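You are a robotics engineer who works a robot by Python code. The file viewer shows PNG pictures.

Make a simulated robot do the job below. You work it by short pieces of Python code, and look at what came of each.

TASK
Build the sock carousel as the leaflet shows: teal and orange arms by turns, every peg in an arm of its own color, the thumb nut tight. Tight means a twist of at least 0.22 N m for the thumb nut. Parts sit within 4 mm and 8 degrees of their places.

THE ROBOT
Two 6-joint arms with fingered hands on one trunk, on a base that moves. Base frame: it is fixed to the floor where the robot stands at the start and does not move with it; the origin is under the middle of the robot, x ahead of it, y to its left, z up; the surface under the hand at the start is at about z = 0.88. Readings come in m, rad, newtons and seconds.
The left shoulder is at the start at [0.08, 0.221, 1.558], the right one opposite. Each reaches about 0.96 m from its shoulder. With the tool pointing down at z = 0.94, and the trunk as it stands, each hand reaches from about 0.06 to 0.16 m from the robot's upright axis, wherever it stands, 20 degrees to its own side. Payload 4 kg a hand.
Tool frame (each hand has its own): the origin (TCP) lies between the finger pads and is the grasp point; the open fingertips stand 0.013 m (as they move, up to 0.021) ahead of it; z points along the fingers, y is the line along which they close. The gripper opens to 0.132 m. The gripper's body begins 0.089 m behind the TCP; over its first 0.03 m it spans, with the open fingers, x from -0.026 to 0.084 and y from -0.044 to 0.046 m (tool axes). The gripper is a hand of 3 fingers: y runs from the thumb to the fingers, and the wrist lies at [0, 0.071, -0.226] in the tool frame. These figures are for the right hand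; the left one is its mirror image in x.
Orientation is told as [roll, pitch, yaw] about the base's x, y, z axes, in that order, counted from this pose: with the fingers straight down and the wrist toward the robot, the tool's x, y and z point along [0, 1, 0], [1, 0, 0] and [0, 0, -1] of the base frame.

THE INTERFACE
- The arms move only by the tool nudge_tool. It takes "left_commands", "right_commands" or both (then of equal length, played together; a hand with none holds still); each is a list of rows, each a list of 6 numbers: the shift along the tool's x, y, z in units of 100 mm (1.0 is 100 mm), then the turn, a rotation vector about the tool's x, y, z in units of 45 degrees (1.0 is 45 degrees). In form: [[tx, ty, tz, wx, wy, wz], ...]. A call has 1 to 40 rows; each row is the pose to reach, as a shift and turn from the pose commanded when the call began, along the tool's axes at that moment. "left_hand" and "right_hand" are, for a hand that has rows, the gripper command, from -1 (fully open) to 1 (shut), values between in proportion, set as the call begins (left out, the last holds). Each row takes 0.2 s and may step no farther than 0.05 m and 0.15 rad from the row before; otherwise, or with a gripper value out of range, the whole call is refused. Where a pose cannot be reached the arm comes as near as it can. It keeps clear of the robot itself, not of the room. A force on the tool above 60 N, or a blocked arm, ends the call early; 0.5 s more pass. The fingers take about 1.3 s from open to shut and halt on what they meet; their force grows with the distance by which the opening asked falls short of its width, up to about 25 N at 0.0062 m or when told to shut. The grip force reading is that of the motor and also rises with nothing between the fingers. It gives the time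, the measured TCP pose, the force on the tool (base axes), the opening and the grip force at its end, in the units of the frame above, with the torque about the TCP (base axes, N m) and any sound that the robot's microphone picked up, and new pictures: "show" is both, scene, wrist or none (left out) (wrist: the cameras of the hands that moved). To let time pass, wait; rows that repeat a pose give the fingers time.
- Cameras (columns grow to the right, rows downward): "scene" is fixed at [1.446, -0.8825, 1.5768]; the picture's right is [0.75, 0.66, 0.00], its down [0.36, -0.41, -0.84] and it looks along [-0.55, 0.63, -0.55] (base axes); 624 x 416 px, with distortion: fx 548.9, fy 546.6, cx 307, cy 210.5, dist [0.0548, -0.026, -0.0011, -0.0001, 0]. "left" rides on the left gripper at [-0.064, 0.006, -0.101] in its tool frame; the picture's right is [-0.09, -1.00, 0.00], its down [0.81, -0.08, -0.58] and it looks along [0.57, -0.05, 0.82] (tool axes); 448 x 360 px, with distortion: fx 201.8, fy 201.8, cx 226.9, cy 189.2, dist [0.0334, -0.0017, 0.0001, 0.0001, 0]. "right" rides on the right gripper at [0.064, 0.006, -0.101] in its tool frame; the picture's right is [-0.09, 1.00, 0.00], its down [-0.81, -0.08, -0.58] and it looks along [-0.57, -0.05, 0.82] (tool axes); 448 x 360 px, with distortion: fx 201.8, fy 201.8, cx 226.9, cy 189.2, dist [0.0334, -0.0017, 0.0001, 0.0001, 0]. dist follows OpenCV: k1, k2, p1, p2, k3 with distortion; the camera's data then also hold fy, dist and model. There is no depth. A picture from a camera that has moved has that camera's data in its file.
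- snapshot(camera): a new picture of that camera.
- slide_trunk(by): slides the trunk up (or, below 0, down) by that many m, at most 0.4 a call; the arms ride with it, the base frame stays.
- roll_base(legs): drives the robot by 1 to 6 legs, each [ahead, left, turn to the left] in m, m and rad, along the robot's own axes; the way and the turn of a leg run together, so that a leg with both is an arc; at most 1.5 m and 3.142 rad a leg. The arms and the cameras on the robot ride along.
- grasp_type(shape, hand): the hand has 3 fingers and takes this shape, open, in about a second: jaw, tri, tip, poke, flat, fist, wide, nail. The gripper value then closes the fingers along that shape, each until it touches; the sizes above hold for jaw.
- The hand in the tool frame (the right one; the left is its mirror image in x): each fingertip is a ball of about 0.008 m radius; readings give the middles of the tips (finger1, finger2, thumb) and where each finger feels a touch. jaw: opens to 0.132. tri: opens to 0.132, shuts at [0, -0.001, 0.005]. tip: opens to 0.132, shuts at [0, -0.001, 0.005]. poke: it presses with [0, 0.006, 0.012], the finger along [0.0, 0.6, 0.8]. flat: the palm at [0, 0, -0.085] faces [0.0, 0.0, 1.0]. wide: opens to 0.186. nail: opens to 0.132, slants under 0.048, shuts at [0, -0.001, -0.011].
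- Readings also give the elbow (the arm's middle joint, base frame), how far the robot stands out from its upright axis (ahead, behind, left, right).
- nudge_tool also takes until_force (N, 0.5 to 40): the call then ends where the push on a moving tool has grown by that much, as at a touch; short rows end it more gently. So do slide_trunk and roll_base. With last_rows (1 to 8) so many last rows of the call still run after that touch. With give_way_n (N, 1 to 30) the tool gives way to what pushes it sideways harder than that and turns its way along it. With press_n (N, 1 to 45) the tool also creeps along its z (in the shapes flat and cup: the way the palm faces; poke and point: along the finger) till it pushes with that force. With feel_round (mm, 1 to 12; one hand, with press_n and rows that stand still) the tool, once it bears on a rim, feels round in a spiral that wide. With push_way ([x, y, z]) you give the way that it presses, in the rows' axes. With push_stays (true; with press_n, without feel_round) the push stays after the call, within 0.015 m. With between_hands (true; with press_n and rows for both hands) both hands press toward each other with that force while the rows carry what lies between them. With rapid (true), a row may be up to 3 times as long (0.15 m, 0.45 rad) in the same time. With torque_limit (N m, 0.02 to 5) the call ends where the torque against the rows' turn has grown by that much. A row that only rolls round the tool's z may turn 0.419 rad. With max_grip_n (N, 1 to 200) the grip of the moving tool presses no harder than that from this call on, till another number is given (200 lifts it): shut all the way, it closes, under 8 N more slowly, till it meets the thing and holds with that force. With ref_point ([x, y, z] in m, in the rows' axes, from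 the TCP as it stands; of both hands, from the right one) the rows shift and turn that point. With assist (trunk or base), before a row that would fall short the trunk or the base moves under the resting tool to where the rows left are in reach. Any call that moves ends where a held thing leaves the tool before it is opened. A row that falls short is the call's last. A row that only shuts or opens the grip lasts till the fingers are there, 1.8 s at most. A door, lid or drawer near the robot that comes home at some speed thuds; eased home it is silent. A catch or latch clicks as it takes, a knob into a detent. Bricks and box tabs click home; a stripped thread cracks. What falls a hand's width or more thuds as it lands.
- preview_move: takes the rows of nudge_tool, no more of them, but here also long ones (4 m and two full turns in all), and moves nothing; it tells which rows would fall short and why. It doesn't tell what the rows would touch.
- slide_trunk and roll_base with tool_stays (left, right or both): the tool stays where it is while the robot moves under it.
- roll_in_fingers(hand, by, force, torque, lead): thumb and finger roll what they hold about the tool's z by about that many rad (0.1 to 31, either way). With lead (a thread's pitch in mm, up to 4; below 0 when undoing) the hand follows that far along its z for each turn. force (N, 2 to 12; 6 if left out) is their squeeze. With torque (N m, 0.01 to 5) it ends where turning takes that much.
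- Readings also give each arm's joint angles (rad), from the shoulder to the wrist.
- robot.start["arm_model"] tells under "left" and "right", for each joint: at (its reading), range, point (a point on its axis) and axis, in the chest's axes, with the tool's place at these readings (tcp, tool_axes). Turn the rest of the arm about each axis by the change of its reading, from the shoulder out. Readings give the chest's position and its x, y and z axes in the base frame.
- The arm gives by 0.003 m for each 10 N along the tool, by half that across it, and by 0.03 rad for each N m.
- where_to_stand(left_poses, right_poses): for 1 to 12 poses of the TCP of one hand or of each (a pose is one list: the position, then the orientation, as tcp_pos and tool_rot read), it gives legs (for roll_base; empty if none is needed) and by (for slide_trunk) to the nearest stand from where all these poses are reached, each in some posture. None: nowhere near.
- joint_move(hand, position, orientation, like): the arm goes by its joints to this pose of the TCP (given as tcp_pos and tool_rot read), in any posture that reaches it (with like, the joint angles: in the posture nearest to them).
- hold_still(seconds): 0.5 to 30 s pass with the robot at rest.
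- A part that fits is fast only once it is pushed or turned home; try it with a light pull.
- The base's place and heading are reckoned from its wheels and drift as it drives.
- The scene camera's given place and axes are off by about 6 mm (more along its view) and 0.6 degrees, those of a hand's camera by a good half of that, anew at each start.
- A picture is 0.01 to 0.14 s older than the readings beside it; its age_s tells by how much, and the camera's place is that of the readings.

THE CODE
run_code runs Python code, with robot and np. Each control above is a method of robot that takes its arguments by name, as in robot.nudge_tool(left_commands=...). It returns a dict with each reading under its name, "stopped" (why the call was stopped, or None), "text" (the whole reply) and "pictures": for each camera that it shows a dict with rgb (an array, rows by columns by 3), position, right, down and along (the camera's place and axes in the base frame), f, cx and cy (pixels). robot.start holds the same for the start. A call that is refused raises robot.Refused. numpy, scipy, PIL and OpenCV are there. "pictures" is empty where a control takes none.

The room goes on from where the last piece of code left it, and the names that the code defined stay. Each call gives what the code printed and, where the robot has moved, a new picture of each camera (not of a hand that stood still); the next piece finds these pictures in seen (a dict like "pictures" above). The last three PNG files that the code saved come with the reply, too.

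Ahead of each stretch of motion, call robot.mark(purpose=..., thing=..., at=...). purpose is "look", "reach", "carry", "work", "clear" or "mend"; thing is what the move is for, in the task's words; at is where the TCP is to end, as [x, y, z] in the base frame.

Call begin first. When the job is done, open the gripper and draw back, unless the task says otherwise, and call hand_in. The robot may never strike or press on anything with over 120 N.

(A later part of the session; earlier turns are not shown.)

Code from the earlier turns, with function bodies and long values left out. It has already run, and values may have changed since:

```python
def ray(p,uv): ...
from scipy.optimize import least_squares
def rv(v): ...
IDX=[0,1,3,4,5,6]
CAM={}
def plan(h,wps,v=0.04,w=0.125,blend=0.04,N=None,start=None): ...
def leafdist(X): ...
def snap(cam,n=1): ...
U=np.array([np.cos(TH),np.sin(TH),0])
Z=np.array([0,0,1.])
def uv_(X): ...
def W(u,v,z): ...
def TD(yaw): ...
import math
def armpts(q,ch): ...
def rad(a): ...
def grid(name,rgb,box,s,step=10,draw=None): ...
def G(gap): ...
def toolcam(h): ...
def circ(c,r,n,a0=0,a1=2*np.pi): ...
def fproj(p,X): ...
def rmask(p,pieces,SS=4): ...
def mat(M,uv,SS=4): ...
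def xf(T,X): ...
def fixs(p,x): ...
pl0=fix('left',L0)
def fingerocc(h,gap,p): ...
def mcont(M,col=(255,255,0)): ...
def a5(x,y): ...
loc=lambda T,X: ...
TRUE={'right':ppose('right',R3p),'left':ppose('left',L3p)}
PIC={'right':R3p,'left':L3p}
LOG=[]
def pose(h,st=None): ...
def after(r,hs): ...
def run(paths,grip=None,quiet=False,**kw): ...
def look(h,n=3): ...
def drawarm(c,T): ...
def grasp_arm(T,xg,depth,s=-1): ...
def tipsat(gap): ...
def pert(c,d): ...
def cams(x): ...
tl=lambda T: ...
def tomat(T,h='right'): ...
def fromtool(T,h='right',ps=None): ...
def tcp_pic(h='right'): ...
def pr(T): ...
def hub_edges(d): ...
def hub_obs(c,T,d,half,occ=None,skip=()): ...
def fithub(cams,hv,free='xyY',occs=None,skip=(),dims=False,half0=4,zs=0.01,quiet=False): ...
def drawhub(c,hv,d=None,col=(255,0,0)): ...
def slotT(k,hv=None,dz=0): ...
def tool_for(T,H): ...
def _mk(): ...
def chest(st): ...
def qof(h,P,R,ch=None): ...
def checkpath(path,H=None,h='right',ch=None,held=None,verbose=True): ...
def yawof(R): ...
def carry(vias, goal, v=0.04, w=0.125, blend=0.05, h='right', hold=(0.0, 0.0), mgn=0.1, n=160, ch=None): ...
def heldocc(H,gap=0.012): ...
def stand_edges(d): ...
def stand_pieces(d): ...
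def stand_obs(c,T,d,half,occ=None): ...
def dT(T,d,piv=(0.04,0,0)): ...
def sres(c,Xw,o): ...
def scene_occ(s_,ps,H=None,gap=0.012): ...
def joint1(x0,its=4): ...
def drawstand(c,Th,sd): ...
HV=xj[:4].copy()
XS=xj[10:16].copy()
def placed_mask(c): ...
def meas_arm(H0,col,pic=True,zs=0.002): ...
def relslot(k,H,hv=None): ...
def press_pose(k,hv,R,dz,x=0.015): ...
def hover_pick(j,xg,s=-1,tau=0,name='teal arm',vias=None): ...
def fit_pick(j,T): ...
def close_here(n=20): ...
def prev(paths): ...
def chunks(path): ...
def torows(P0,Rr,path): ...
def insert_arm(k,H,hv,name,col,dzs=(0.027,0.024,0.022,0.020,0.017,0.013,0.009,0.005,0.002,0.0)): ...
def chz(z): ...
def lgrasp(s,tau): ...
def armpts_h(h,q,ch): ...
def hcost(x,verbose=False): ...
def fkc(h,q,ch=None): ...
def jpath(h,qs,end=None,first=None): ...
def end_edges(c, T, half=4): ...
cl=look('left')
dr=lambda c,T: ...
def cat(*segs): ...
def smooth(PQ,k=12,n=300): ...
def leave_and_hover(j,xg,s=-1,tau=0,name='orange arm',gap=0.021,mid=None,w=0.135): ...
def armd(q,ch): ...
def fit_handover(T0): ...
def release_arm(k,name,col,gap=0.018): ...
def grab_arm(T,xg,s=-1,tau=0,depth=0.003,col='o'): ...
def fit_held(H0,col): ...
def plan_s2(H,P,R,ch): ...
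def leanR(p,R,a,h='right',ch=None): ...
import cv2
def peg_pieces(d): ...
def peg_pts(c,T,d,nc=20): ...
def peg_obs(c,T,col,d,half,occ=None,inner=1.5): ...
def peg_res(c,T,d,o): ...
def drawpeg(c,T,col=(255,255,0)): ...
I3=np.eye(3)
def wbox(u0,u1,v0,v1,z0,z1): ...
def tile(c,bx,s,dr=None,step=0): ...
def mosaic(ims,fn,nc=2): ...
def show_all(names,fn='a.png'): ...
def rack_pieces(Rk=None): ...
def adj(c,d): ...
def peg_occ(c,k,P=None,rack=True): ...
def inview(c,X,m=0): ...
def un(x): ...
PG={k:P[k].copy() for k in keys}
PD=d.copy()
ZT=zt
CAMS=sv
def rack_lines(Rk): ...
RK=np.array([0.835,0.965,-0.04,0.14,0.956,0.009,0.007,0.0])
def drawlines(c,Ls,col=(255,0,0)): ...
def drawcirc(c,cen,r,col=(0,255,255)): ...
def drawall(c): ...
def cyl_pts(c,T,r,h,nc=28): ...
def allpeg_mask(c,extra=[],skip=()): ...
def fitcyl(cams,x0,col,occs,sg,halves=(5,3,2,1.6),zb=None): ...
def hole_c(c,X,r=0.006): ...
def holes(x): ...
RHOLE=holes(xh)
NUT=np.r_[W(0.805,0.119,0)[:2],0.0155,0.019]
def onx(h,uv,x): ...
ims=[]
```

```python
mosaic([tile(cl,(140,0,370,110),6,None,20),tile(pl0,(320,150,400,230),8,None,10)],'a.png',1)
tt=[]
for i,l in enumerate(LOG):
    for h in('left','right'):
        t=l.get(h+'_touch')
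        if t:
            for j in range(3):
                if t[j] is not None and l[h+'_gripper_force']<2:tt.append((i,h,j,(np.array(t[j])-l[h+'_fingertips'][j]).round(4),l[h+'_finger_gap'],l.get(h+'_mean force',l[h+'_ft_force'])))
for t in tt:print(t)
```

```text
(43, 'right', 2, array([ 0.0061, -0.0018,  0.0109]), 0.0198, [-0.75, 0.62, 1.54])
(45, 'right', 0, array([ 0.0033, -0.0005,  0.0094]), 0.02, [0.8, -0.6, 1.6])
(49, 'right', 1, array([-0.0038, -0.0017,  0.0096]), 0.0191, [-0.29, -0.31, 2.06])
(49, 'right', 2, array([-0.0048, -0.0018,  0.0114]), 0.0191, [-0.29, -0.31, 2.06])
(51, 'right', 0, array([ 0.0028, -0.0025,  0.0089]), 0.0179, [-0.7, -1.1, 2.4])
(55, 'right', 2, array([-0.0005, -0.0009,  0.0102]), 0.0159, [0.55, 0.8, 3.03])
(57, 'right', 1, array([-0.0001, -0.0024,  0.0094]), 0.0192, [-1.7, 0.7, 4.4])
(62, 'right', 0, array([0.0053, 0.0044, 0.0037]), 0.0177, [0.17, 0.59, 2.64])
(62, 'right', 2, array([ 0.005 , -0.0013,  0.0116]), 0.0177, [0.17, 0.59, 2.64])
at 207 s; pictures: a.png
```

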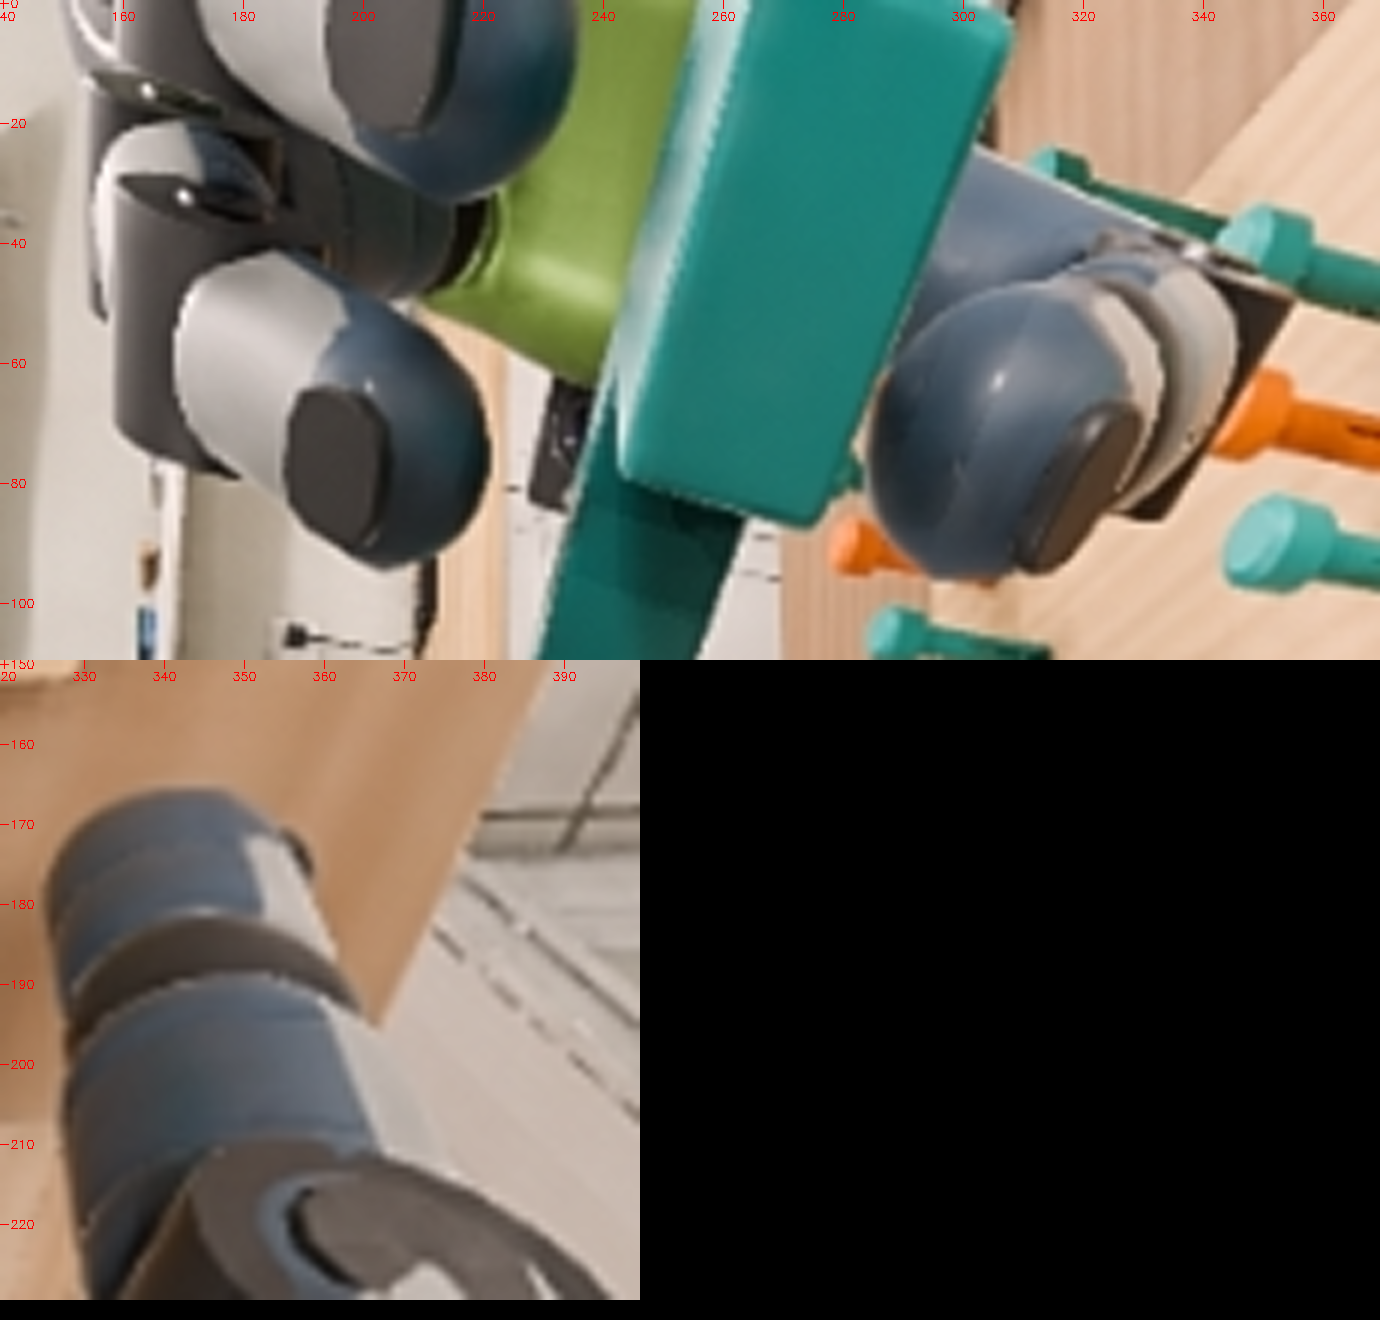

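```python
TH_=math.atan2(U[1],U[0])
def Rpitch(yaw,th):return rv(np.cross(-Z,rad(yaw))*th)@TD(yaw)
def thumb_y(g):return -(g/2+0.0095)
def drag_pose(u,v,z,th,g,yaw=None):
    R=Rpitch(TH_ if yaw is None else yaw,th);return W(u,v,z)-R@np.array([0,thumb_y(g),0.0043]),R
ZH=ZT+PD[4]
tests={'o4':(np.r_[PG['o4'],ZH+0.001],TD(np.radians(115))),'o4up':(np.r_[PG['o4'],ZH+0.075],TD(np.radians(115))),'h00':(RHOLE[0,0]+Z*0.08,TD(np.radians(115))),'h00b':(RHOLE[0,0]+Z*0.08,TD(np.radians(60))),
 'drag a':drag_pose(0.88,0.063,0.908,np.radians(66),0.07),'drag b':drag_pose(0.90,0.063,0.908,np.radians(75),0.055),'drag end':drag_pose(0.78,0.063,0.908,np.radians(42),0.08),
 'cap97':(W(0.8,0.04,0.904),TD(TH_+np.pi/2)),'cap-83':(W(0.8,0.04,0.904),TD(TH_-np.pi/2)),'nut97':(np.r_[NUT[:2],0.908],TD(TH_+np.pi/2)),'nut-83':(np.r_[NUT[:2],0.908],TD(TH_-np.pi/2)),
 'hub97':(HV[:3]+Z*0.06,TD(TH_+np.pi/2)),'hub-83':(HV[:3]+Z*0.06,TD(TH_-np.pi/2)),'hub140':(HV[:3]+Z*0.06,TD(np.radians(140)))}
for zc in (1.54,1.50,1.46,1.42):
    print('zc',zc)
    for n,(P,R) in tests.items():
        q,D=qof('right',P,R,chz(zc));print('  %-9s D %.3f'%(n,D),None if q is None else (q[IDX].round(2),'leaf %.3f ez %.2f'%(leafdist(armpts(q,chz(zc))),armpts(q,chz(zc))[:,2].min())))
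```

```text
zc 1.54
  o4        D 0.702 (array([ 0.27,  0.72,  0.68, -0.62, -1.73, -1.1 ]), 'leaf 0.357 ez 1.19')
  o4up      D 0.668 (array([ 0.27,  0.67,  0.99, -0.66, -1.94, -1.26]), 'leaf 0.347 ez 1.26')
  h00       D 0.646 (array([ 0.41,  0.58,  1.13, -0.7 , -1.89, -1.41]), 'leaf 0.300 ez 1.25')
  h00b      D 0.689 (array([ 0.49,  0.76,  0.81, -0.29, -2.22, -0.46]), 'leaf 0.316 ez 1.26')
  drag a    D 0.664 (array([ 0.25,  0.38,  1.01, -0.36, -1.09,  0.92]), 'leaf 0.307 ez 1.11')
  drag b    D 0.682 (array([ 0.24,  0.4 ,  0.87, -0.56, -0.9 ,  1.09]), 'leaf 0.312 ez 1.07')
  drag end  D 0.630 (array([ 0.25,  0.34,  1.23, -0.02, -1.54,  0.8 ]), 'leaf 0.304 ez 1.16')
  cap97     D 0.724 None
  cap-83    D 0.654 (array([ 0.5 ,  0.38,  1.08,  0.65, -1.14,  1.94]), 'leaf 0.263 ez 1.13')
  nut97     D 0.772 None
  nut-83    D 0.691 (array([ 0.39,  0.56,  0.79,  0.65, -0.99,  1.97]), 'leaf 0.303 ez 1.13')
  hub97     D 0.637 (array([ 1.29,  0.69,  1.19, -0.68, -1.66, -1.94]), 'leaf 0.153 ez 1.27')
  hub-83    D 0.682 (array([ 1.5 ,  0.86,  0.87,  0.69, -1.98,  1.33]), 'leaf 0.188 ez 1.32')
  hub140    D 0.598 (array([ 1.34,  0.57,  1.4 , -0.34, -1.36, -2.64]), 'leaf 0.130 ez 1.24')
zc 1.5
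  o4        D 0.683 (array([ 0.27,  0.68,  0.87, -0.64, -1.85, -1.19]), 'leaf 0.335 ez 1.19')
  o4up      D 0.652 (array([ 0.27,  0.68,  1.09, -0.69, -2.02, -1.34]), 'leaf 0.334 ez 1.23')
  h00       D 0.630 (array([ 0.41,  0.6 ,  1.23, -0.72, -1.98, -1.49]), 'leaf 0.289 ez 1.21')
  h00b      D 0.673 (array([ 0.49,  0.76,  0.94, -0.32, -2.34, -0.5 ]), 'leaf 0.296 ez 1.25')
  drag a    D 0.639 (array([ 0.25,  0.35,  1.18, -0.34, -1.22,  0.87]), 'leaf 0.294 ez 1.11')
  drag b    D 0.655 (array([ 0.24,  0.35,  1.07, -0.51, -1.03,  0.99]), 'leaf 0.296 ez 1.07')
  drag end  D 0.607 (array([ 0.25,  0.33,  1.35, -0.02, -1.66,  0.8 ]), 'leaf 0.293 ez 1.16')
  cap97     D 0.702 (array([ 0.3 ,  0.69,  0.68, -0.51, -1.85, -0.84]), 'leaf 0.331 ez 1.13')
  cap-83    D 0.630 (array([ 0.5 ,  0.36,  1.23,  0.62, -1.24,  2.02]), 'leaf 0.255 ez 1.13')
  nut97     D 0.751 None
  nut-83    D 0.668 (array([ 0.39,  0.52,  0.98,  0.6 , -1.11,  2.07]), 'leaf 0.287 ez 1.13')
  hub97     D 0.626 (array([ 1.29,  0.72,  1.25, -0.68, -1.74, -2.  ]), 'leaf 0.122 ez 1.24')
  hub-83    D 0.672 (array([ 1.5 ,  0.88,  0.96,  0.72, -2.06,  1.4 ]), 'leaf 0.153 ez 1.29')
  hub140    D 0.586 (array([ 1.34,  0.6 ,  1.46, -0.34, -1.45, -2.67]), 'leaf 0.103 ez 1.21')
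zc 1.46
  o4        D 0.665 (array([ 0.27,  0.67,  1.  , -0.67, -1.95, -1.27]), 'leaf 0.321 ez 1.19')
  o4up      D 0.639 (array([ 0.27,  0.7 ,  1.18, -0.73, -2.1 , -1.41]), 'leaf 0.324 ez 1.20')
  h00       D 0.616 (array([ 0.41,  0.62,  1.31, -0.75, -2.05, -1.56]), 'leaf 0.284 ez 1.18')
  h00b      D 0.660 (array([ 0.49,  0.77,  1.04, -0.36, -2.44, -0.56]), 'leaf 0.285 ez 1.22')
  drag a    D 0.615 (array([ 0.25,  0.33,  1.31, -0.33, -1.33,  0.83]), 'leaf 0.283 ez 1.11')
  drag b    D 0.630 (array([ 0.24,  0.32,  1.23, -0.47, -1.15,  0.92]), 'leaf 0.284 ez 1.07')
  drag end  D 0.585 (array([ 0.25,  0.34,  1.46, -0.02, -1.77,  0.8 ]), 'leaf 0.284 ez 1.12')
  cap97     D 0.681 (array([ 0.3 ,  0.64,  0.88, -0.54, -1.99, -0.92]), 'leaf 0.312 ez 1.13')
  cap-83    D 0.607 (array([ 0.5 ,  0.35,  1.35,  0.6 , -1.34,  2.09]), 'leaf 0.246 ez 1.12')
  nut97     D 0.733 None
  nut-83    D 0.647 (array([ 0.39,  0.51,  1.12,  0.57, -1.21,  2.15]), 'leaf 0.278 ez 1.13')
  hub97     D 0.617 (array([ 1.29,  0.76,  1.3 , -0.7 , -1.8 , -2.06]), 'leaf 0.093 ez 1.21')
  hub-83    D 0.664 (array([ 1.5 ,  0.91,  1.02,  0.75, -2.12,  1.47]), 'leaf 0.122 ez 1.26')
  hub140    D 0.576 (array([ 1.34,  0.65,  1.5 , -0.33, -1.53, -2.7 ]), 'leaf 0.078 ez 1.18')
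zc 1.42
  o4        D 0.650 (array([ 0.27,  0.68,  1.11, -0.7 , -2.04, -1.35]), 'leaf 0.312 ez 1.15')
  o4up      D 0.628 (array([ 0.27,  0.73,  1.24, -0.77, -2.17, -1.49]), 'leaf 0.317 ez 1.17')
  h00       D 0.604 (array([ 0.41,  0.65,  1.37, -0.79, -2.12, -1.64]), 'leaf 0.280 ez 1.15')
  h00b      D 0.649 (array([ 0.49,  0.79,  1.11, -0.4 , -2.53, -0.62]), 'leaf 0.276 ez 1.18')
  drag a    D 0.593 (array([ 0.25,  0.34,  1.42, -0.32, -1.44,  0.79]), 'leaf 0.275 ez 1.08')
  drag b    D 0.606 (array([ 0.24,  0.31,  1.36, -0.45, -1.26,  0.87]), 'leaf 0.274 ez 1.07')
  drag end  D 0.566 (array([ 0.25,  0.36,  1.55, -0.03, -1.88,  0.79]), 'leaf 0.278 ez 1.08')
  cap97     D 0.663 (array([ 0.3 ,  0.63,  1.02, -0.57, -2.1 , -1.  ]), 'leaf 0.301 ez 1.13')
  cap-83    D 0.587 (array([ 0.5 ,  0.36,  1.45,  0.59, -1.43,  2.15]), 'leaf 0.238 ez 1.08')
  nut97     D 0.716 (array([ 0.22,  0.94,  0.46, -0.47, -1.92, -0.78]), 'leaf 0.353 ez 1.13')
  nut-83    D 0.628 (array([ 0.39,  0.51,  1.24,  0.55, -1.31,  2.21]), 'leaf 0.273 ez 1.11')
  hub97     D 0.611 (array([ 1.29,  0.81,  1.33, -0.71, -1.87, -2.12]), 'leaf 0.069 ez 1.19')
  hub-83    D 0.658 (array([ 1.5 ,  0.95,  1.06,  0.79, -2.18,  1.54]), 'leaf 0.095 ez 1.23')
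  hub140    D 0.569 (array([ 1.34,  0.7 ,  1.53, -0.33, -1.61, -2.73]), 'leaf 0.056 ez 1.16')
at 207 s; pictures: none, as the robot has not moved
```

```python
YP=0.0028
def peg_grasp(xy,yaw,ztop=None,dz=0.001):
    R=TD(yaw);return np.r_[xy[:2],(ZH if ztop is None else ztop)+dz]-R@[0,YP,0],R
Pg,Rg=peg_grasp(PG['o4'],TH_+np.radians(105));Pg=Pg-U*0.002
P,R=pose('right');P1=P+R@[-0.002,-0.0005,0]+Z*0.002
sv=TRUE['right'];TRUE['right']=(P1+Z*0.013,R)
pth=carry([P1+Z*0.05,(0.99,-0.25,1.125),(0.85,0.06,1.085)],(Pg+Z*0.085,Rg),hold=(0.03,0.01),w=0.135,mgn=0.05,blend=0.04)
TRUE['right']=sv
pth=[(P1,R),(P1+Z*0.005,R),(P1+Z*0.013,R)]+pth
ok=checkpath(pth) and prev({'right':pth});print(ok)
if ok:
    robot.mark(purpose='reach',thing='orange peg in front of the cap',at=list(Pg))
    r=run({'right':pth})
    RPd=look('right');sp=fixs(snap('scene',3),XS)
    grid('a.png',RPd['rgb'],(100,0,400,260),4,20,drawall(RPd)+sum([drawpeg(RPd,(np.r_[PG[k],ZH],I3)) for k in PG],[]))
    grid('b.png',sp['rgb'],(195,185,430,335),5,20)
```

```text
turn -16 deg, lean max 0
rows 20 margin 0.09 D 0.683 leaf(hand) 0.190 leaf(arm) 0.170 elbowz 1.26 dq 0.13 q end [ 0.28  0.69  0.87 -0.63 -1.88 -1.15]
True
t 211.8 stopped: None
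  right [0.8021 0.1604 1.0501] err mm [-2.9 -1.7  0.5] rot [ 0.002 -0.002  0.006] F [-0.1, 0.6, 0.5] M [0.01, 0.0, 0.0] gap 0.0181 gf 0.1 q [ 0.27  0.66  0.92 -0.63 -1.89 -1.17] zc 1.5864
  {"right joints allow a turn about the tool's z of": [0.349, -1.745]}
at 212 s; pictures: scene, right, a.png, b.png
```

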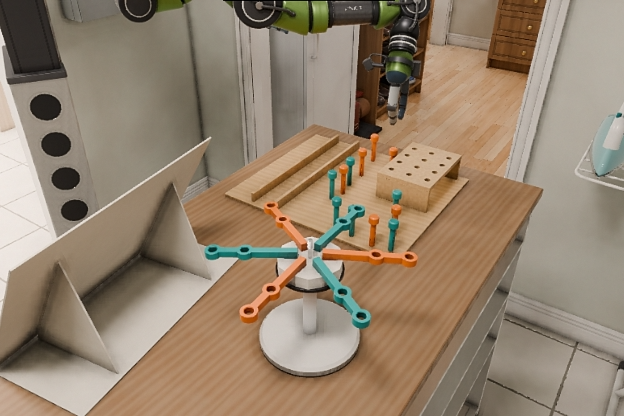

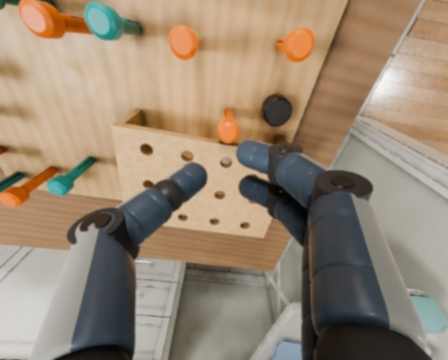

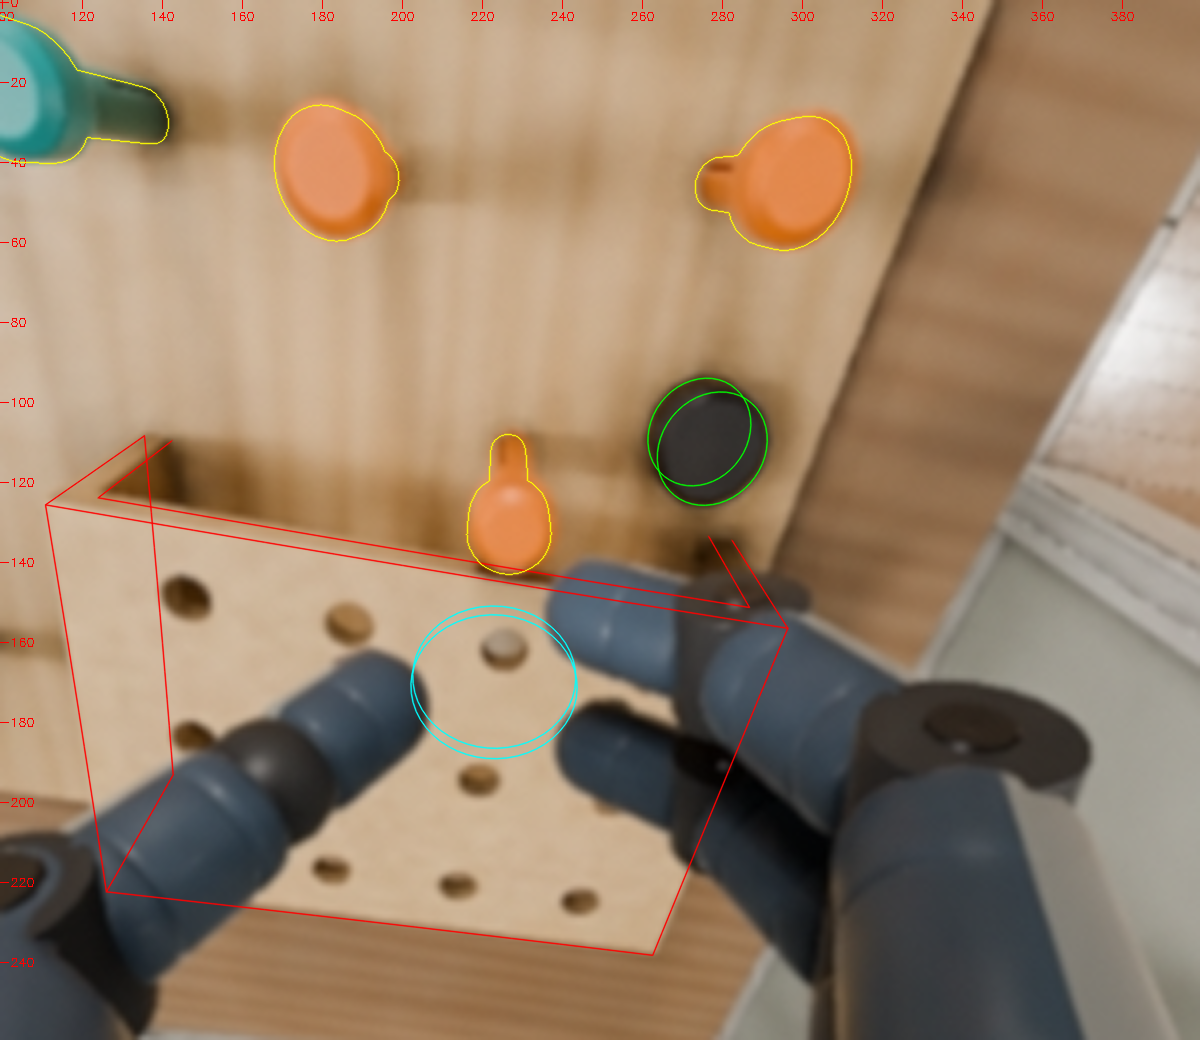

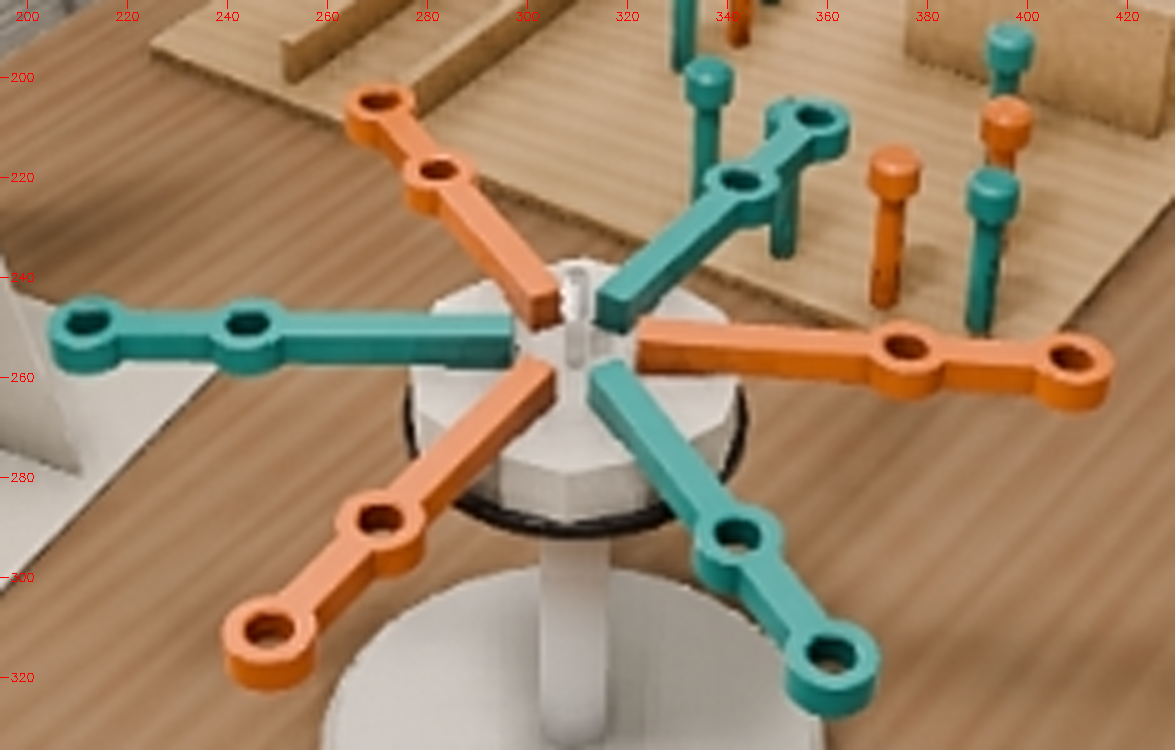

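```python
r=after(robot.slide_trunk(by=-0.052),['right','left']);print(r['stopped'],r['chest position'])
def fit_peg_xy(c,k,xy=None,ztop=None,gap=0.02,halves=(4,2.2,1.6),free_z=0.0008,others=True):
    x0=np.r_[PG[k] if xy is None else xy,ZH if ztop is None else ztop];x=x0.copy();oc=fingerocc('right',gap,PIC['right'])
    if others:oc=oc|peg_occ(c,k,rack=False)
    for hf in halves:
        o=peg_obs(c,(x,I3),k[0],PD,hf,oc)
        s=least_squares(lambda x:np.r_[peg_res(c,(x,I3),PD,o)/0.4,(x-x0)/[.004,.004,free_z]],x,loss='soft_l1',x_scale=0.001);x=s.x
    print('peg',k,'d mm',((x-x0)*1000).round(1),'n',len(o[0]),'res %.2f'%(np.median(np.abs(s.fun))*0.4));return x
RPe=c=look('right');X=fit_peg_xy(c,'o4');print(pose('right')[0])
grid('a.png',c['rgb'],(100,20,340,240),5,20,drawall(c)+drawpeg(c,(X,I3)))
```

```text
None [0.1679, -0.2359, 1.5344]
peg o4 d mm [0.1 2.1 3.4] n 35 res 0.36
[0.803 0.161 0.998]
at 213 s; pictures: scene, right, left, a.png
```

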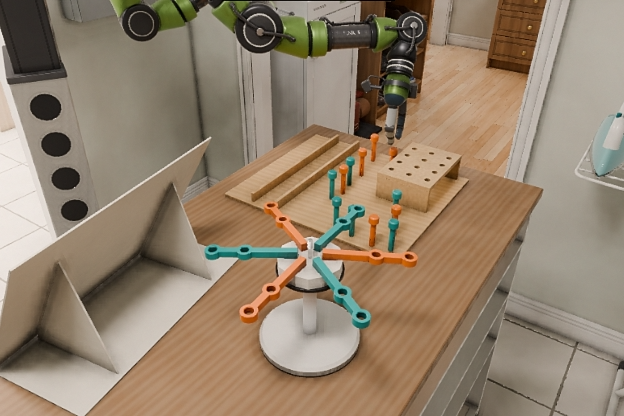

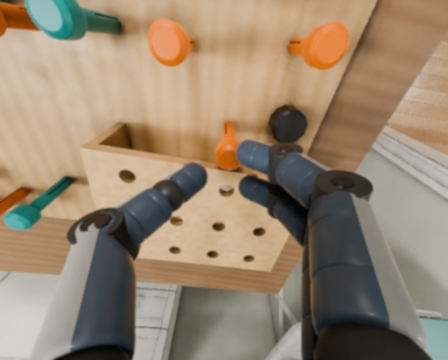

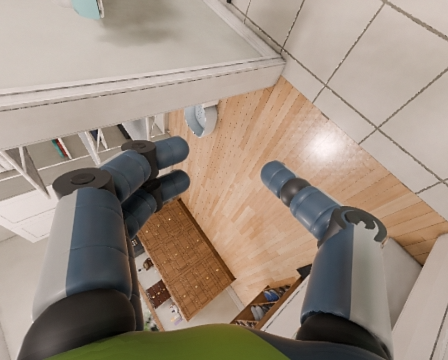

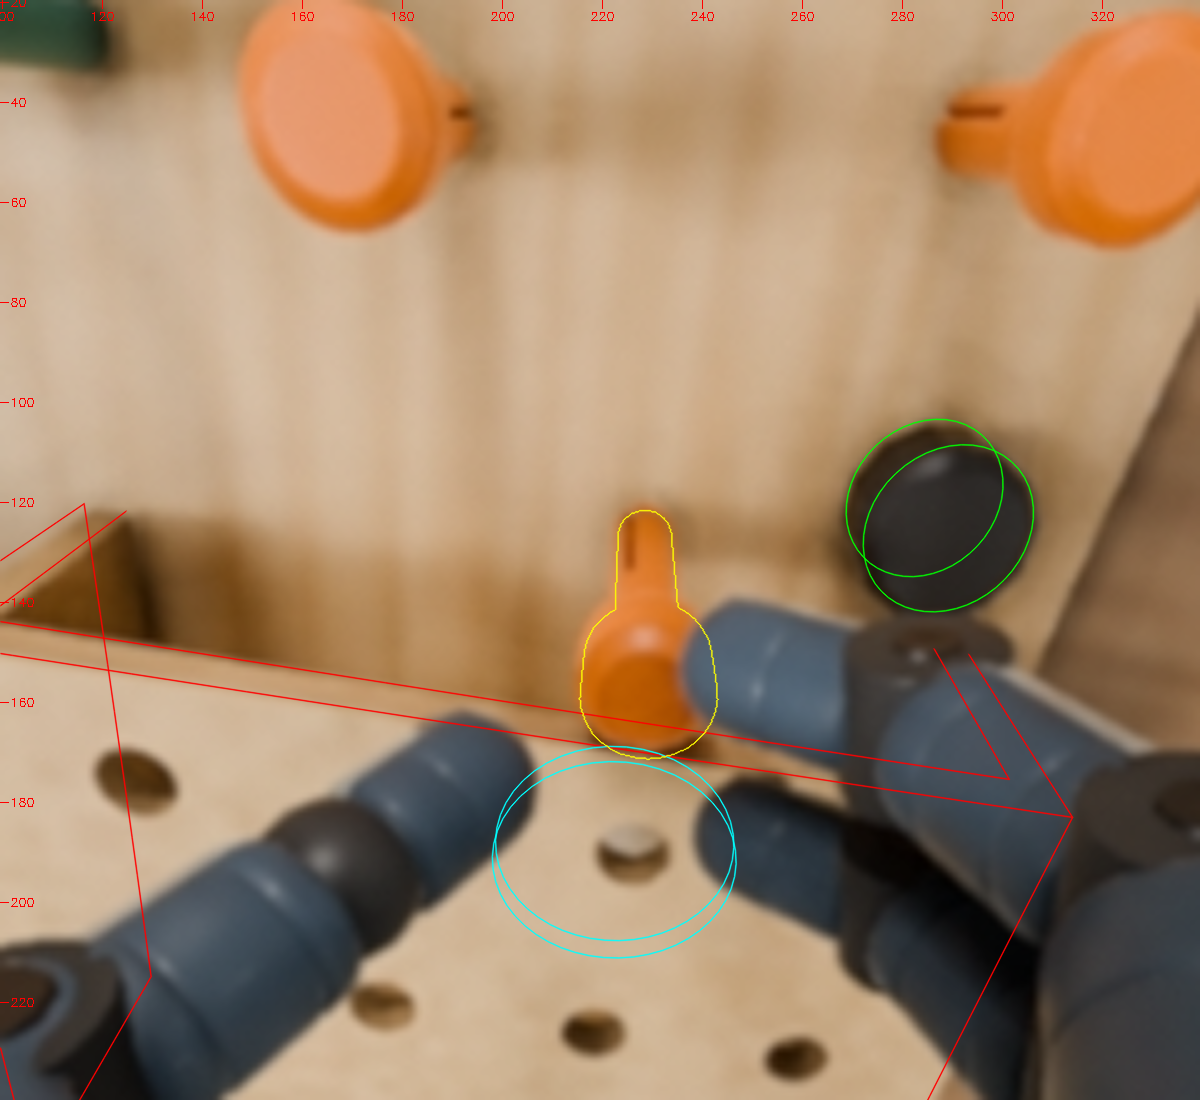

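```python
def bundle(cams,occs,keys,fit_d=False,halves=(3,2,1.5),sxy=0.001,spose=(0.001,0.003),use_holes=True,verbose=True):
    global PD
    nk=len(keys);x0=np.r_[np.concatenate([PG[k] for k in keys]),PD,np.zeros(6*len(cams))];x=x0.copy()
    sg=np.r_[[sxy]*2*nk,np.array([.001,.002,.001,.001,.002])*(1 if fit_d else 1e-3),([spose[0]]*3+[spose[1]]*3)*len(cams)]
    def un(x):return {k:x[2*i:2*i+2] for i,k in enumerate(keys)},x[2*nk:2*nk+5],[adj(c,x[2*nk+5+6*i:2*nk+11+6*i]) for i,c in enumerate(cams)]
    for hf in halves:
        P,d,cs=un(x);O={};Hh=[]
        for i,c in enumerate(cs):
            for k in keys:
                T=(np.r_[P[k],ZT+d[4]],I3)
                if inview(c,T[0]-Z*0.02,10):
                    o=peg_obs(c,T,k[0],d,hf,peg_occ(c,k,{**PG,**P})|occs[i])
                    if len(o[0])>=5:O[i,k]=o
            if use_holes:
                oc=occs[i]|allpeg_mask(c)
                for k,X in RHOLE.items():
                    if k not in RUSED and inview(c,X,-12) and not mat(oc,fproj(c,circ(X,0.011,12)[0])).any() and k[1]<2:Hh.append((i,X,hole_c(c,X)[0]))
        def f(x):
            P,d,cs=un(x);r=np.concatenate([peg_res(cs[i],(np.r_[P[k],ZT+d[4]],I3),d,o) for (i,k),o in O.items()]+[(fproj(cs[i],X)[0]-p)*0.7 for i,X,p in Hh])/0.5
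            return np.r_[np.sign(r)*np.sqrt(2*(np.sqrt(1+r*r)-1)),(x-x0)/sg]
        s=least_squares(f,x,x_scale=0.001,max_nfev=8);x=s.x
    P,d,cs=un(x)
    if verbose:print('bundle res %.2f'%(np.median(np.abs(s.fun))*0.5),{k:((P[k]-PG[k])*1000).round(1).tolist() for k in keys},'PD',d.round(4),'poses',(x[2*nk+5:].reshape(-1,6)*1000).round(1).tolist(),{k:len(o[0]) for k,o in O.items()},len(Hh))
    return P,d,cs,x[2*nk+5:].reshape(-1,6)
RUSED=set()
fo=fingerocc('right',0.018,PIC['right'])
P,d,cs,dx=bundle([RPd,RPe],[fo,fo],['o4','o3','o2','t2','o1','t6'],fit_d=True)
sv=PD;PD=d
c=cs[1];grid('a.png',c['rgb'],(100,0,360,210),5,20,drawlines(c,rack_lines(RK)[0])+sum([drawpeg(c,(np.r_[P[k],ZT+d[4]],I3)) for k in P],[]));PD=sv
```

```text
bundle res 0.20 {'o4': [-0.0, 0.4], 'o3': [0.0, 0.3], 'o2': [0.1, -0.3], 't2': [0.5, -0.7], 'o1': [-0.3, -0.1], 't6': [-0.0, -0.1]} PD [0.0103 0.0142 0.0022 0.0055 0.0728] poses [[0.9, 0.4, 0.1, -4.6, -0.2, -0.2], [-0.1, -1.0, 0.5, -4.6, 3.7, -0.7]] {(0, 'o4'): 41, (0, 'o3'): 41, (0, 'o2'): 34, (0, 't2'): 19, (0, 'o1'): 28, (0, 't6'): 53, (1, 'o4'): 31, (1, 'o3'): 44, (1, 'o2'): 32, (1, 't2'): 18, (1, 'o1'): 9, (1, 't6'): 53} 2
at 213 s; pictures: a.png
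```

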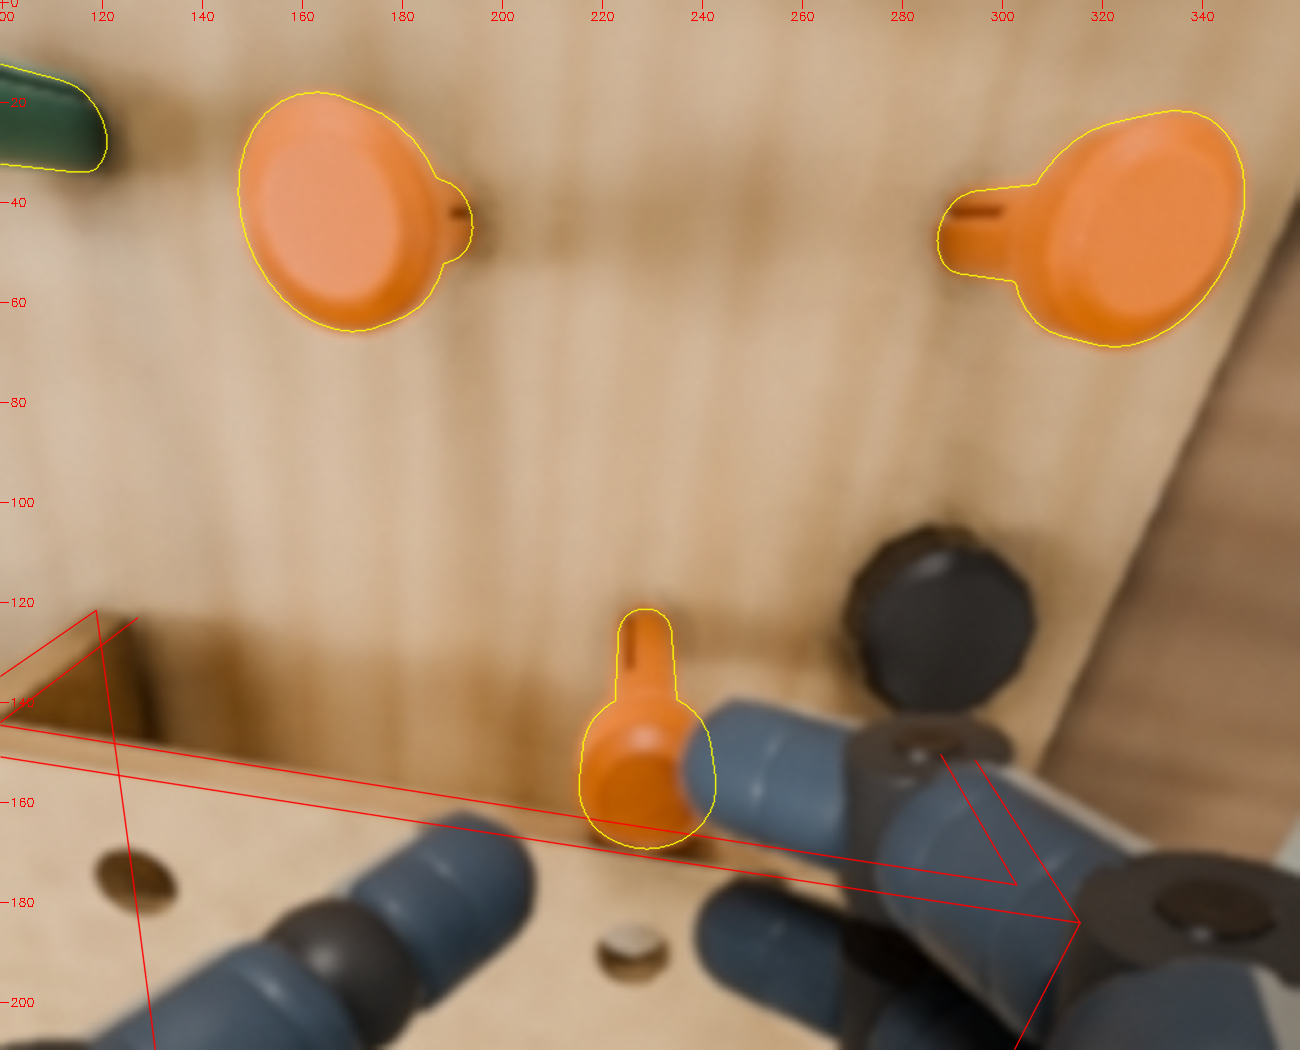

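```python
PD=d.copy();ZH=ZT+PD[4]
for k in P:PG[k]=P[k].copy()
def set_true(c,h='right'):
    t,C=CAM[h];Cw=np.array([c['right'],c['down'],c['along']]).T;R=Cw@C.T;TRUE[h]=(np.array(c['position'])-R@t,R)
set_true(cs[1]);print(pose('right')[0])
YP=0.0026
Pg,Rg=peg_grasp(PG['o4'],TH_+np.radians(105),dz=0.0003);Pg=Pg-U*0.0015
pth=plan('right',[(Pg+Z*0.018,Rg),(Pg,Rg)],v=0.007,blend=0.008)
if prev({'right':pth}):
    r=run({'right':pth},grip={'right':G(0.024)},until_force=2)
    c=look('right');fo=fingerocc('right',0.024,PIC['right'])
    P,d,cs,dx=bundle([c],[fo],['o4','o3','o2','t2','t6'],sxy=0.0003);set_true(cs[0]);c=cs[0]
    print('peg top in tool',(tomat((np.r_[P['o4'],ZH],I3))[0]*1000).round(1))
    grid('a.png',c['rgb'],(140,80,320,240),5,20,drawlines(c,rack_lines(RK)[0])+drawpeg(c,(np.r_[P['o4'],ZH],I3)))
```

```text
[0.8025 0.1595 0.9983]
t 215.1 stopped: None
  right [0.8048 0.1646 0.9622] err mm [-0.5  1.9 -1.9] rot [0.007 0.003 0.006] F [-0.4, -0.3, -0.8] M [0.01, 0.03, 0.01] gap 0.0234 gf 0.0 q [ 0.28  0.7   0.74 -0.61 -1.78 -1.08] zc 1.5344
  {"right joints allow a turn about the tool's z of": [0.524, -1.745]}
bundle res 0.27 {'o4': [0.1, -0.2], 'o3': [0.2, -0.2], 'o2': [-0.1, 0.3], 't2': [0.0, 0.0], 't6': [0.0, 0.0]} PD [0.0103 0.0142 0.0022 0.0055 0.0728] poses [[-0.2, -0.5, 0.8, -4.3, -1.7, -0.7]] {(0, 'o4'): 38, (0, 'o3'): 43, (0, 'o2'): 31} 2
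peg top in tool [-1.6  0.9 -0.8]
at 215 s; pictures: scene, right, a.png
```

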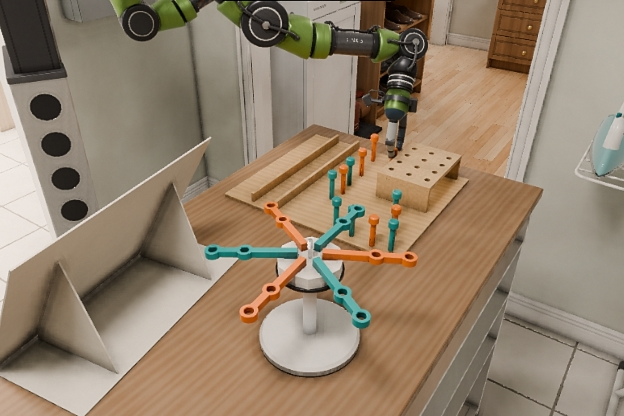

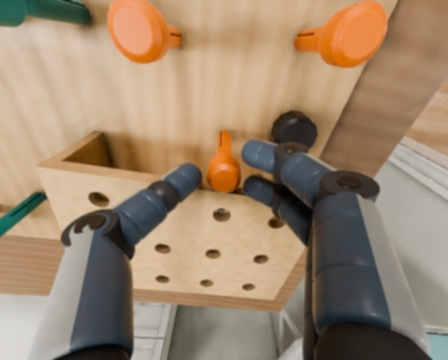

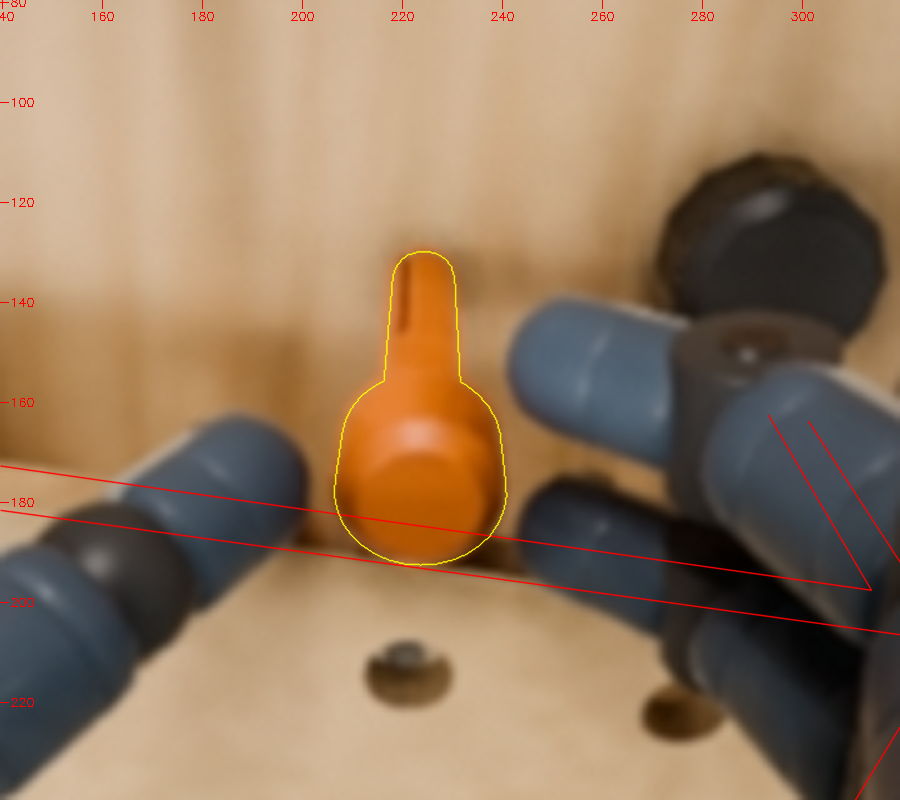

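```python
RPf=c
def fit_peg_held(H0,col,cams=None,halves=(5,2.5,1.6),sg=(.002,.002,.0007,.05,.05),gap=0.013,extra_occ=None):
    tc=tcp_pic();oc=fingerocc('right',gap,PIC['right']);x=np.zeros(5)
    if extra_occ is not None:oc=oc|extra_occ
    def HH(x):c_=H0[0]+H0[1]@[0,0,-0.005];Rn=rv([x[3],x[4],0])@H0[1];return c_+x[:3]+Rn@[0,0,0.005],Rn
    for hf in halves:
        o=peg_obs(tc,HH(x),col,PD,hf,oc)
        def f(x):r=peg_res(tc,HH(x),PD,o)/0.5;return np.r_[np.sign(r)*np.sqrt(2*(np.sqrt(1+r*r)-1)),x/np.array(sg)]
        s=least_squares(f,x,x_scale=0.001);x=s.x
    Hn=HH(x);print('held peg top',(Hn[0]*1000).round(1),'tip',(xf(Hn,np.array([0,0,-PD[4]]))*1000).round(1),'n',len(o[0]),'res %.2f'%(np.median(np.abs(s.fun))*0.5));return Hn
H0=tomat((np.r_[P['o4'],ZH],I3))
r=close_here(12);look('right');print(r['right_fingertips'])
H=fit_peg_held(H0,'o');tc=tcp_pic();grid('a.png',tc['rgb'],(140,80,320,240),5,20,drawpeg(tc,H))
```

```text
t 216.5 stopped: None
  right [0.805  0.1647 0.9623] err mm [ 0.2  1.1 -0.7] rot [0.005 0.001 0.   ] F [0.0, 0.1, -0.2] M [0.01, -0.02, 0.01] gap 0.0135 gf 8.2 q [ 0.28  0.7   0.74 -0.6  -1.78 -1.08] zc 1.5344
  {'left_mean force': [0.12, -0.01, -0.24], 'right_mean force': [0.11, 0.17, 0.25], 'right_touch': [[0.007, 0.008, 0.0045], [-0.0084, 0.0101, 0.0055], [-0.0008, -0.0075, 0.004]], "right joints allow a turn about the tool's z of": [0.524, -1.745]}
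[[0.0123, 0.0116, 0.0049], [-0.0116, 0.0147, 0.006], [-0.0004, -0.0152, 0.0033]]
held peg top [-1.8  2.2 -0.5] tip [-0.2 -2.6 72.1] n 23 res 0.23
at 217 s; pictures: scene, right, a.png
```

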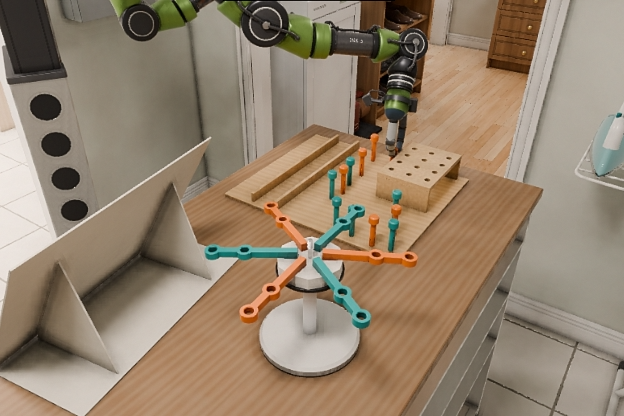

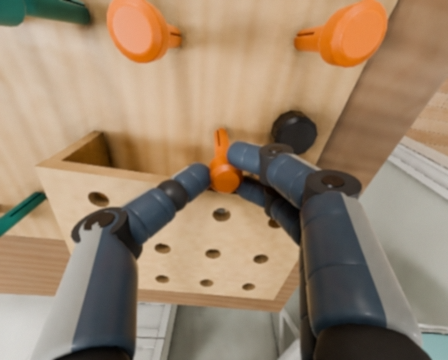

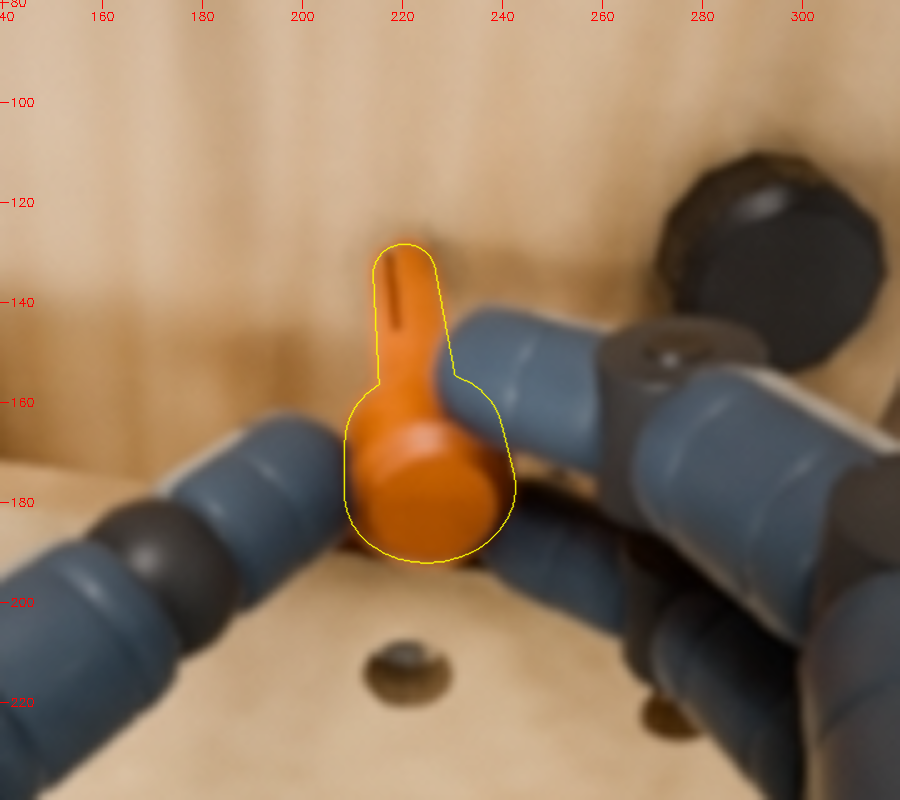

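```python
def peg_tool(H,top,Rnom,axis=Z):
    a=Rnom@H[1][:,2];w=np.cross(a,axis);n=np.linalg.norm(w);R=(rv(w/n*math.asin(min(1,n))) if n>1e-9 else I3)@Rnom
    return np.array(top)-R@H[0],R
P,R=pose('right');hole=RHOLE[0,0]
goal=peg_tool(H,hole+Z*(PD[4]+0.009),TD(np.radians(118)))
pth=plan('right',[(P+Z*0.02-U*0.001,R),(P+Z*0.085-U*0.002,R),(goal[0]+Z*0.012,goal[1]),goal],v=0.025,blend=0.02)
for p in pth:print(uv_(xf(fromtool(H,ps=p),np.array([0,0,-PD[4]]))),end=' ')
ok=checkpath(pth) and prev({'right':pth});print(ok)
```

```text
[0.8195 0.0606 0.9002] [0.8188 0.0606 0.9201] [0.8184 0.0606 0.9449] [0.8184 0.0598 0.9697] [0.8277 0.0403 0.9755] [0.838  0.0188 0.9758] [ 0.8483 -0.0026  0.9761] [ 0.8546 -0.0158  0.9723] [ 0.8553 -0.0173  0.9643] rows 9 margin 0.02 D 0.695 leaf(hand) 0.340 leaf(arm) 0.287 elbowz 1.20 dq 0.09 q end [ 0.44  0.54  1.24 -0.65 -1.87 -1.48]
True
at 217 s; pictures: scene
```

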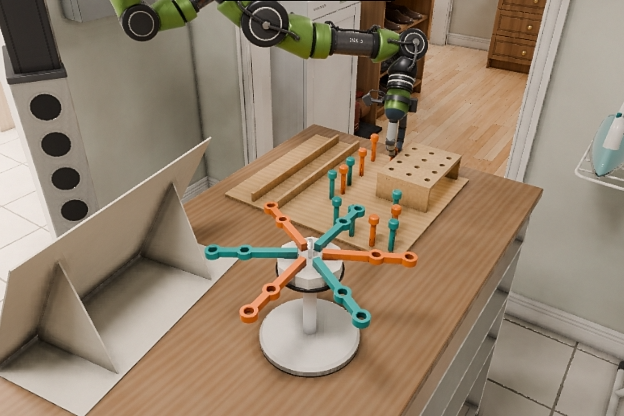

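```python
robot.mark(purpose='carry',thing='orange peg in front of the cap',at=list(goal[0]-Z*0.067))
r=run({'right':pth});del PG['o4']
c=look('right');H=fit_peg_held(H,'o',sg=(.001,.001,.001,.05,.05));tc=tcp_pic()
fo=fingerocc('right',0.013,PIC['right'])|rmask(tc,[xf(H,v) for v in peg_pieces(PD)])
P,d,cs,dx=bundle([c],[fo],['o3','o2','t2','o1','t1','t6'],sxy=0.0003);set_true(cs[0]);c=cs[0]
tip=xf(fromtool(H),np.array([0,0,-PD[4]]));print('tip - hole',((tip-hole)*1000).round(1))
grid('a.png',c['rgb'],(140,60,320,240),5,20,drawlines(c,rack_lines(RK)[0])+drawpeg(tc,H)+sum([drawcirc(c,X,0.007) for X in RHOLE.values()],[]))
```

```text
t 218.9 stopped: None
  right [0.8501 0.0865 1.038 ] err mm [-0.1 -0.8  1.7] rot [-0.002 -0.004 -0.001] F [0.1, -0.6, -0.8] M [0.05, 0.0, -0.04] gap 0.012 gf 10.5 q [ 0.44  0.53  1.27 -0.65 -1.88 -1.48] zc 1.5344
  {'right_touch': [[0.0065, 0.008, 0.0043], [-0.0079, 0.0102, 0.0051], [-0.0018, -0.0079, 0.0038]], "right joints allow a turn about the tool's z of": [0.175, -1.571]}
held peg top [-2.6  2.2 -0.6] tip [ 3.6 -0.6 71.8] n 28 res 0.18
bundle res 0.18 {'o3': [-0.0, 0.1], 'o2': [-0.1, 0.1], 't2': [0.0, 0.0], 'o1': [0.0, 0.0], 't1': [0.0, 0.0], 't6': [0.1, 0.0]} PD [0.0103 0.0142 0.0022 0.0055 0.0728] poses [[0.5, -1.4, 0.4, -2.2, 1.8, -0.6]] {(0, 'o3'): 44, (0, 'o2'): 30, (0, 't6'): 50} 0
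tip - hole [-3.8 -2.7 11.1]
at 219 s; pictures: scene, right, a.png
```

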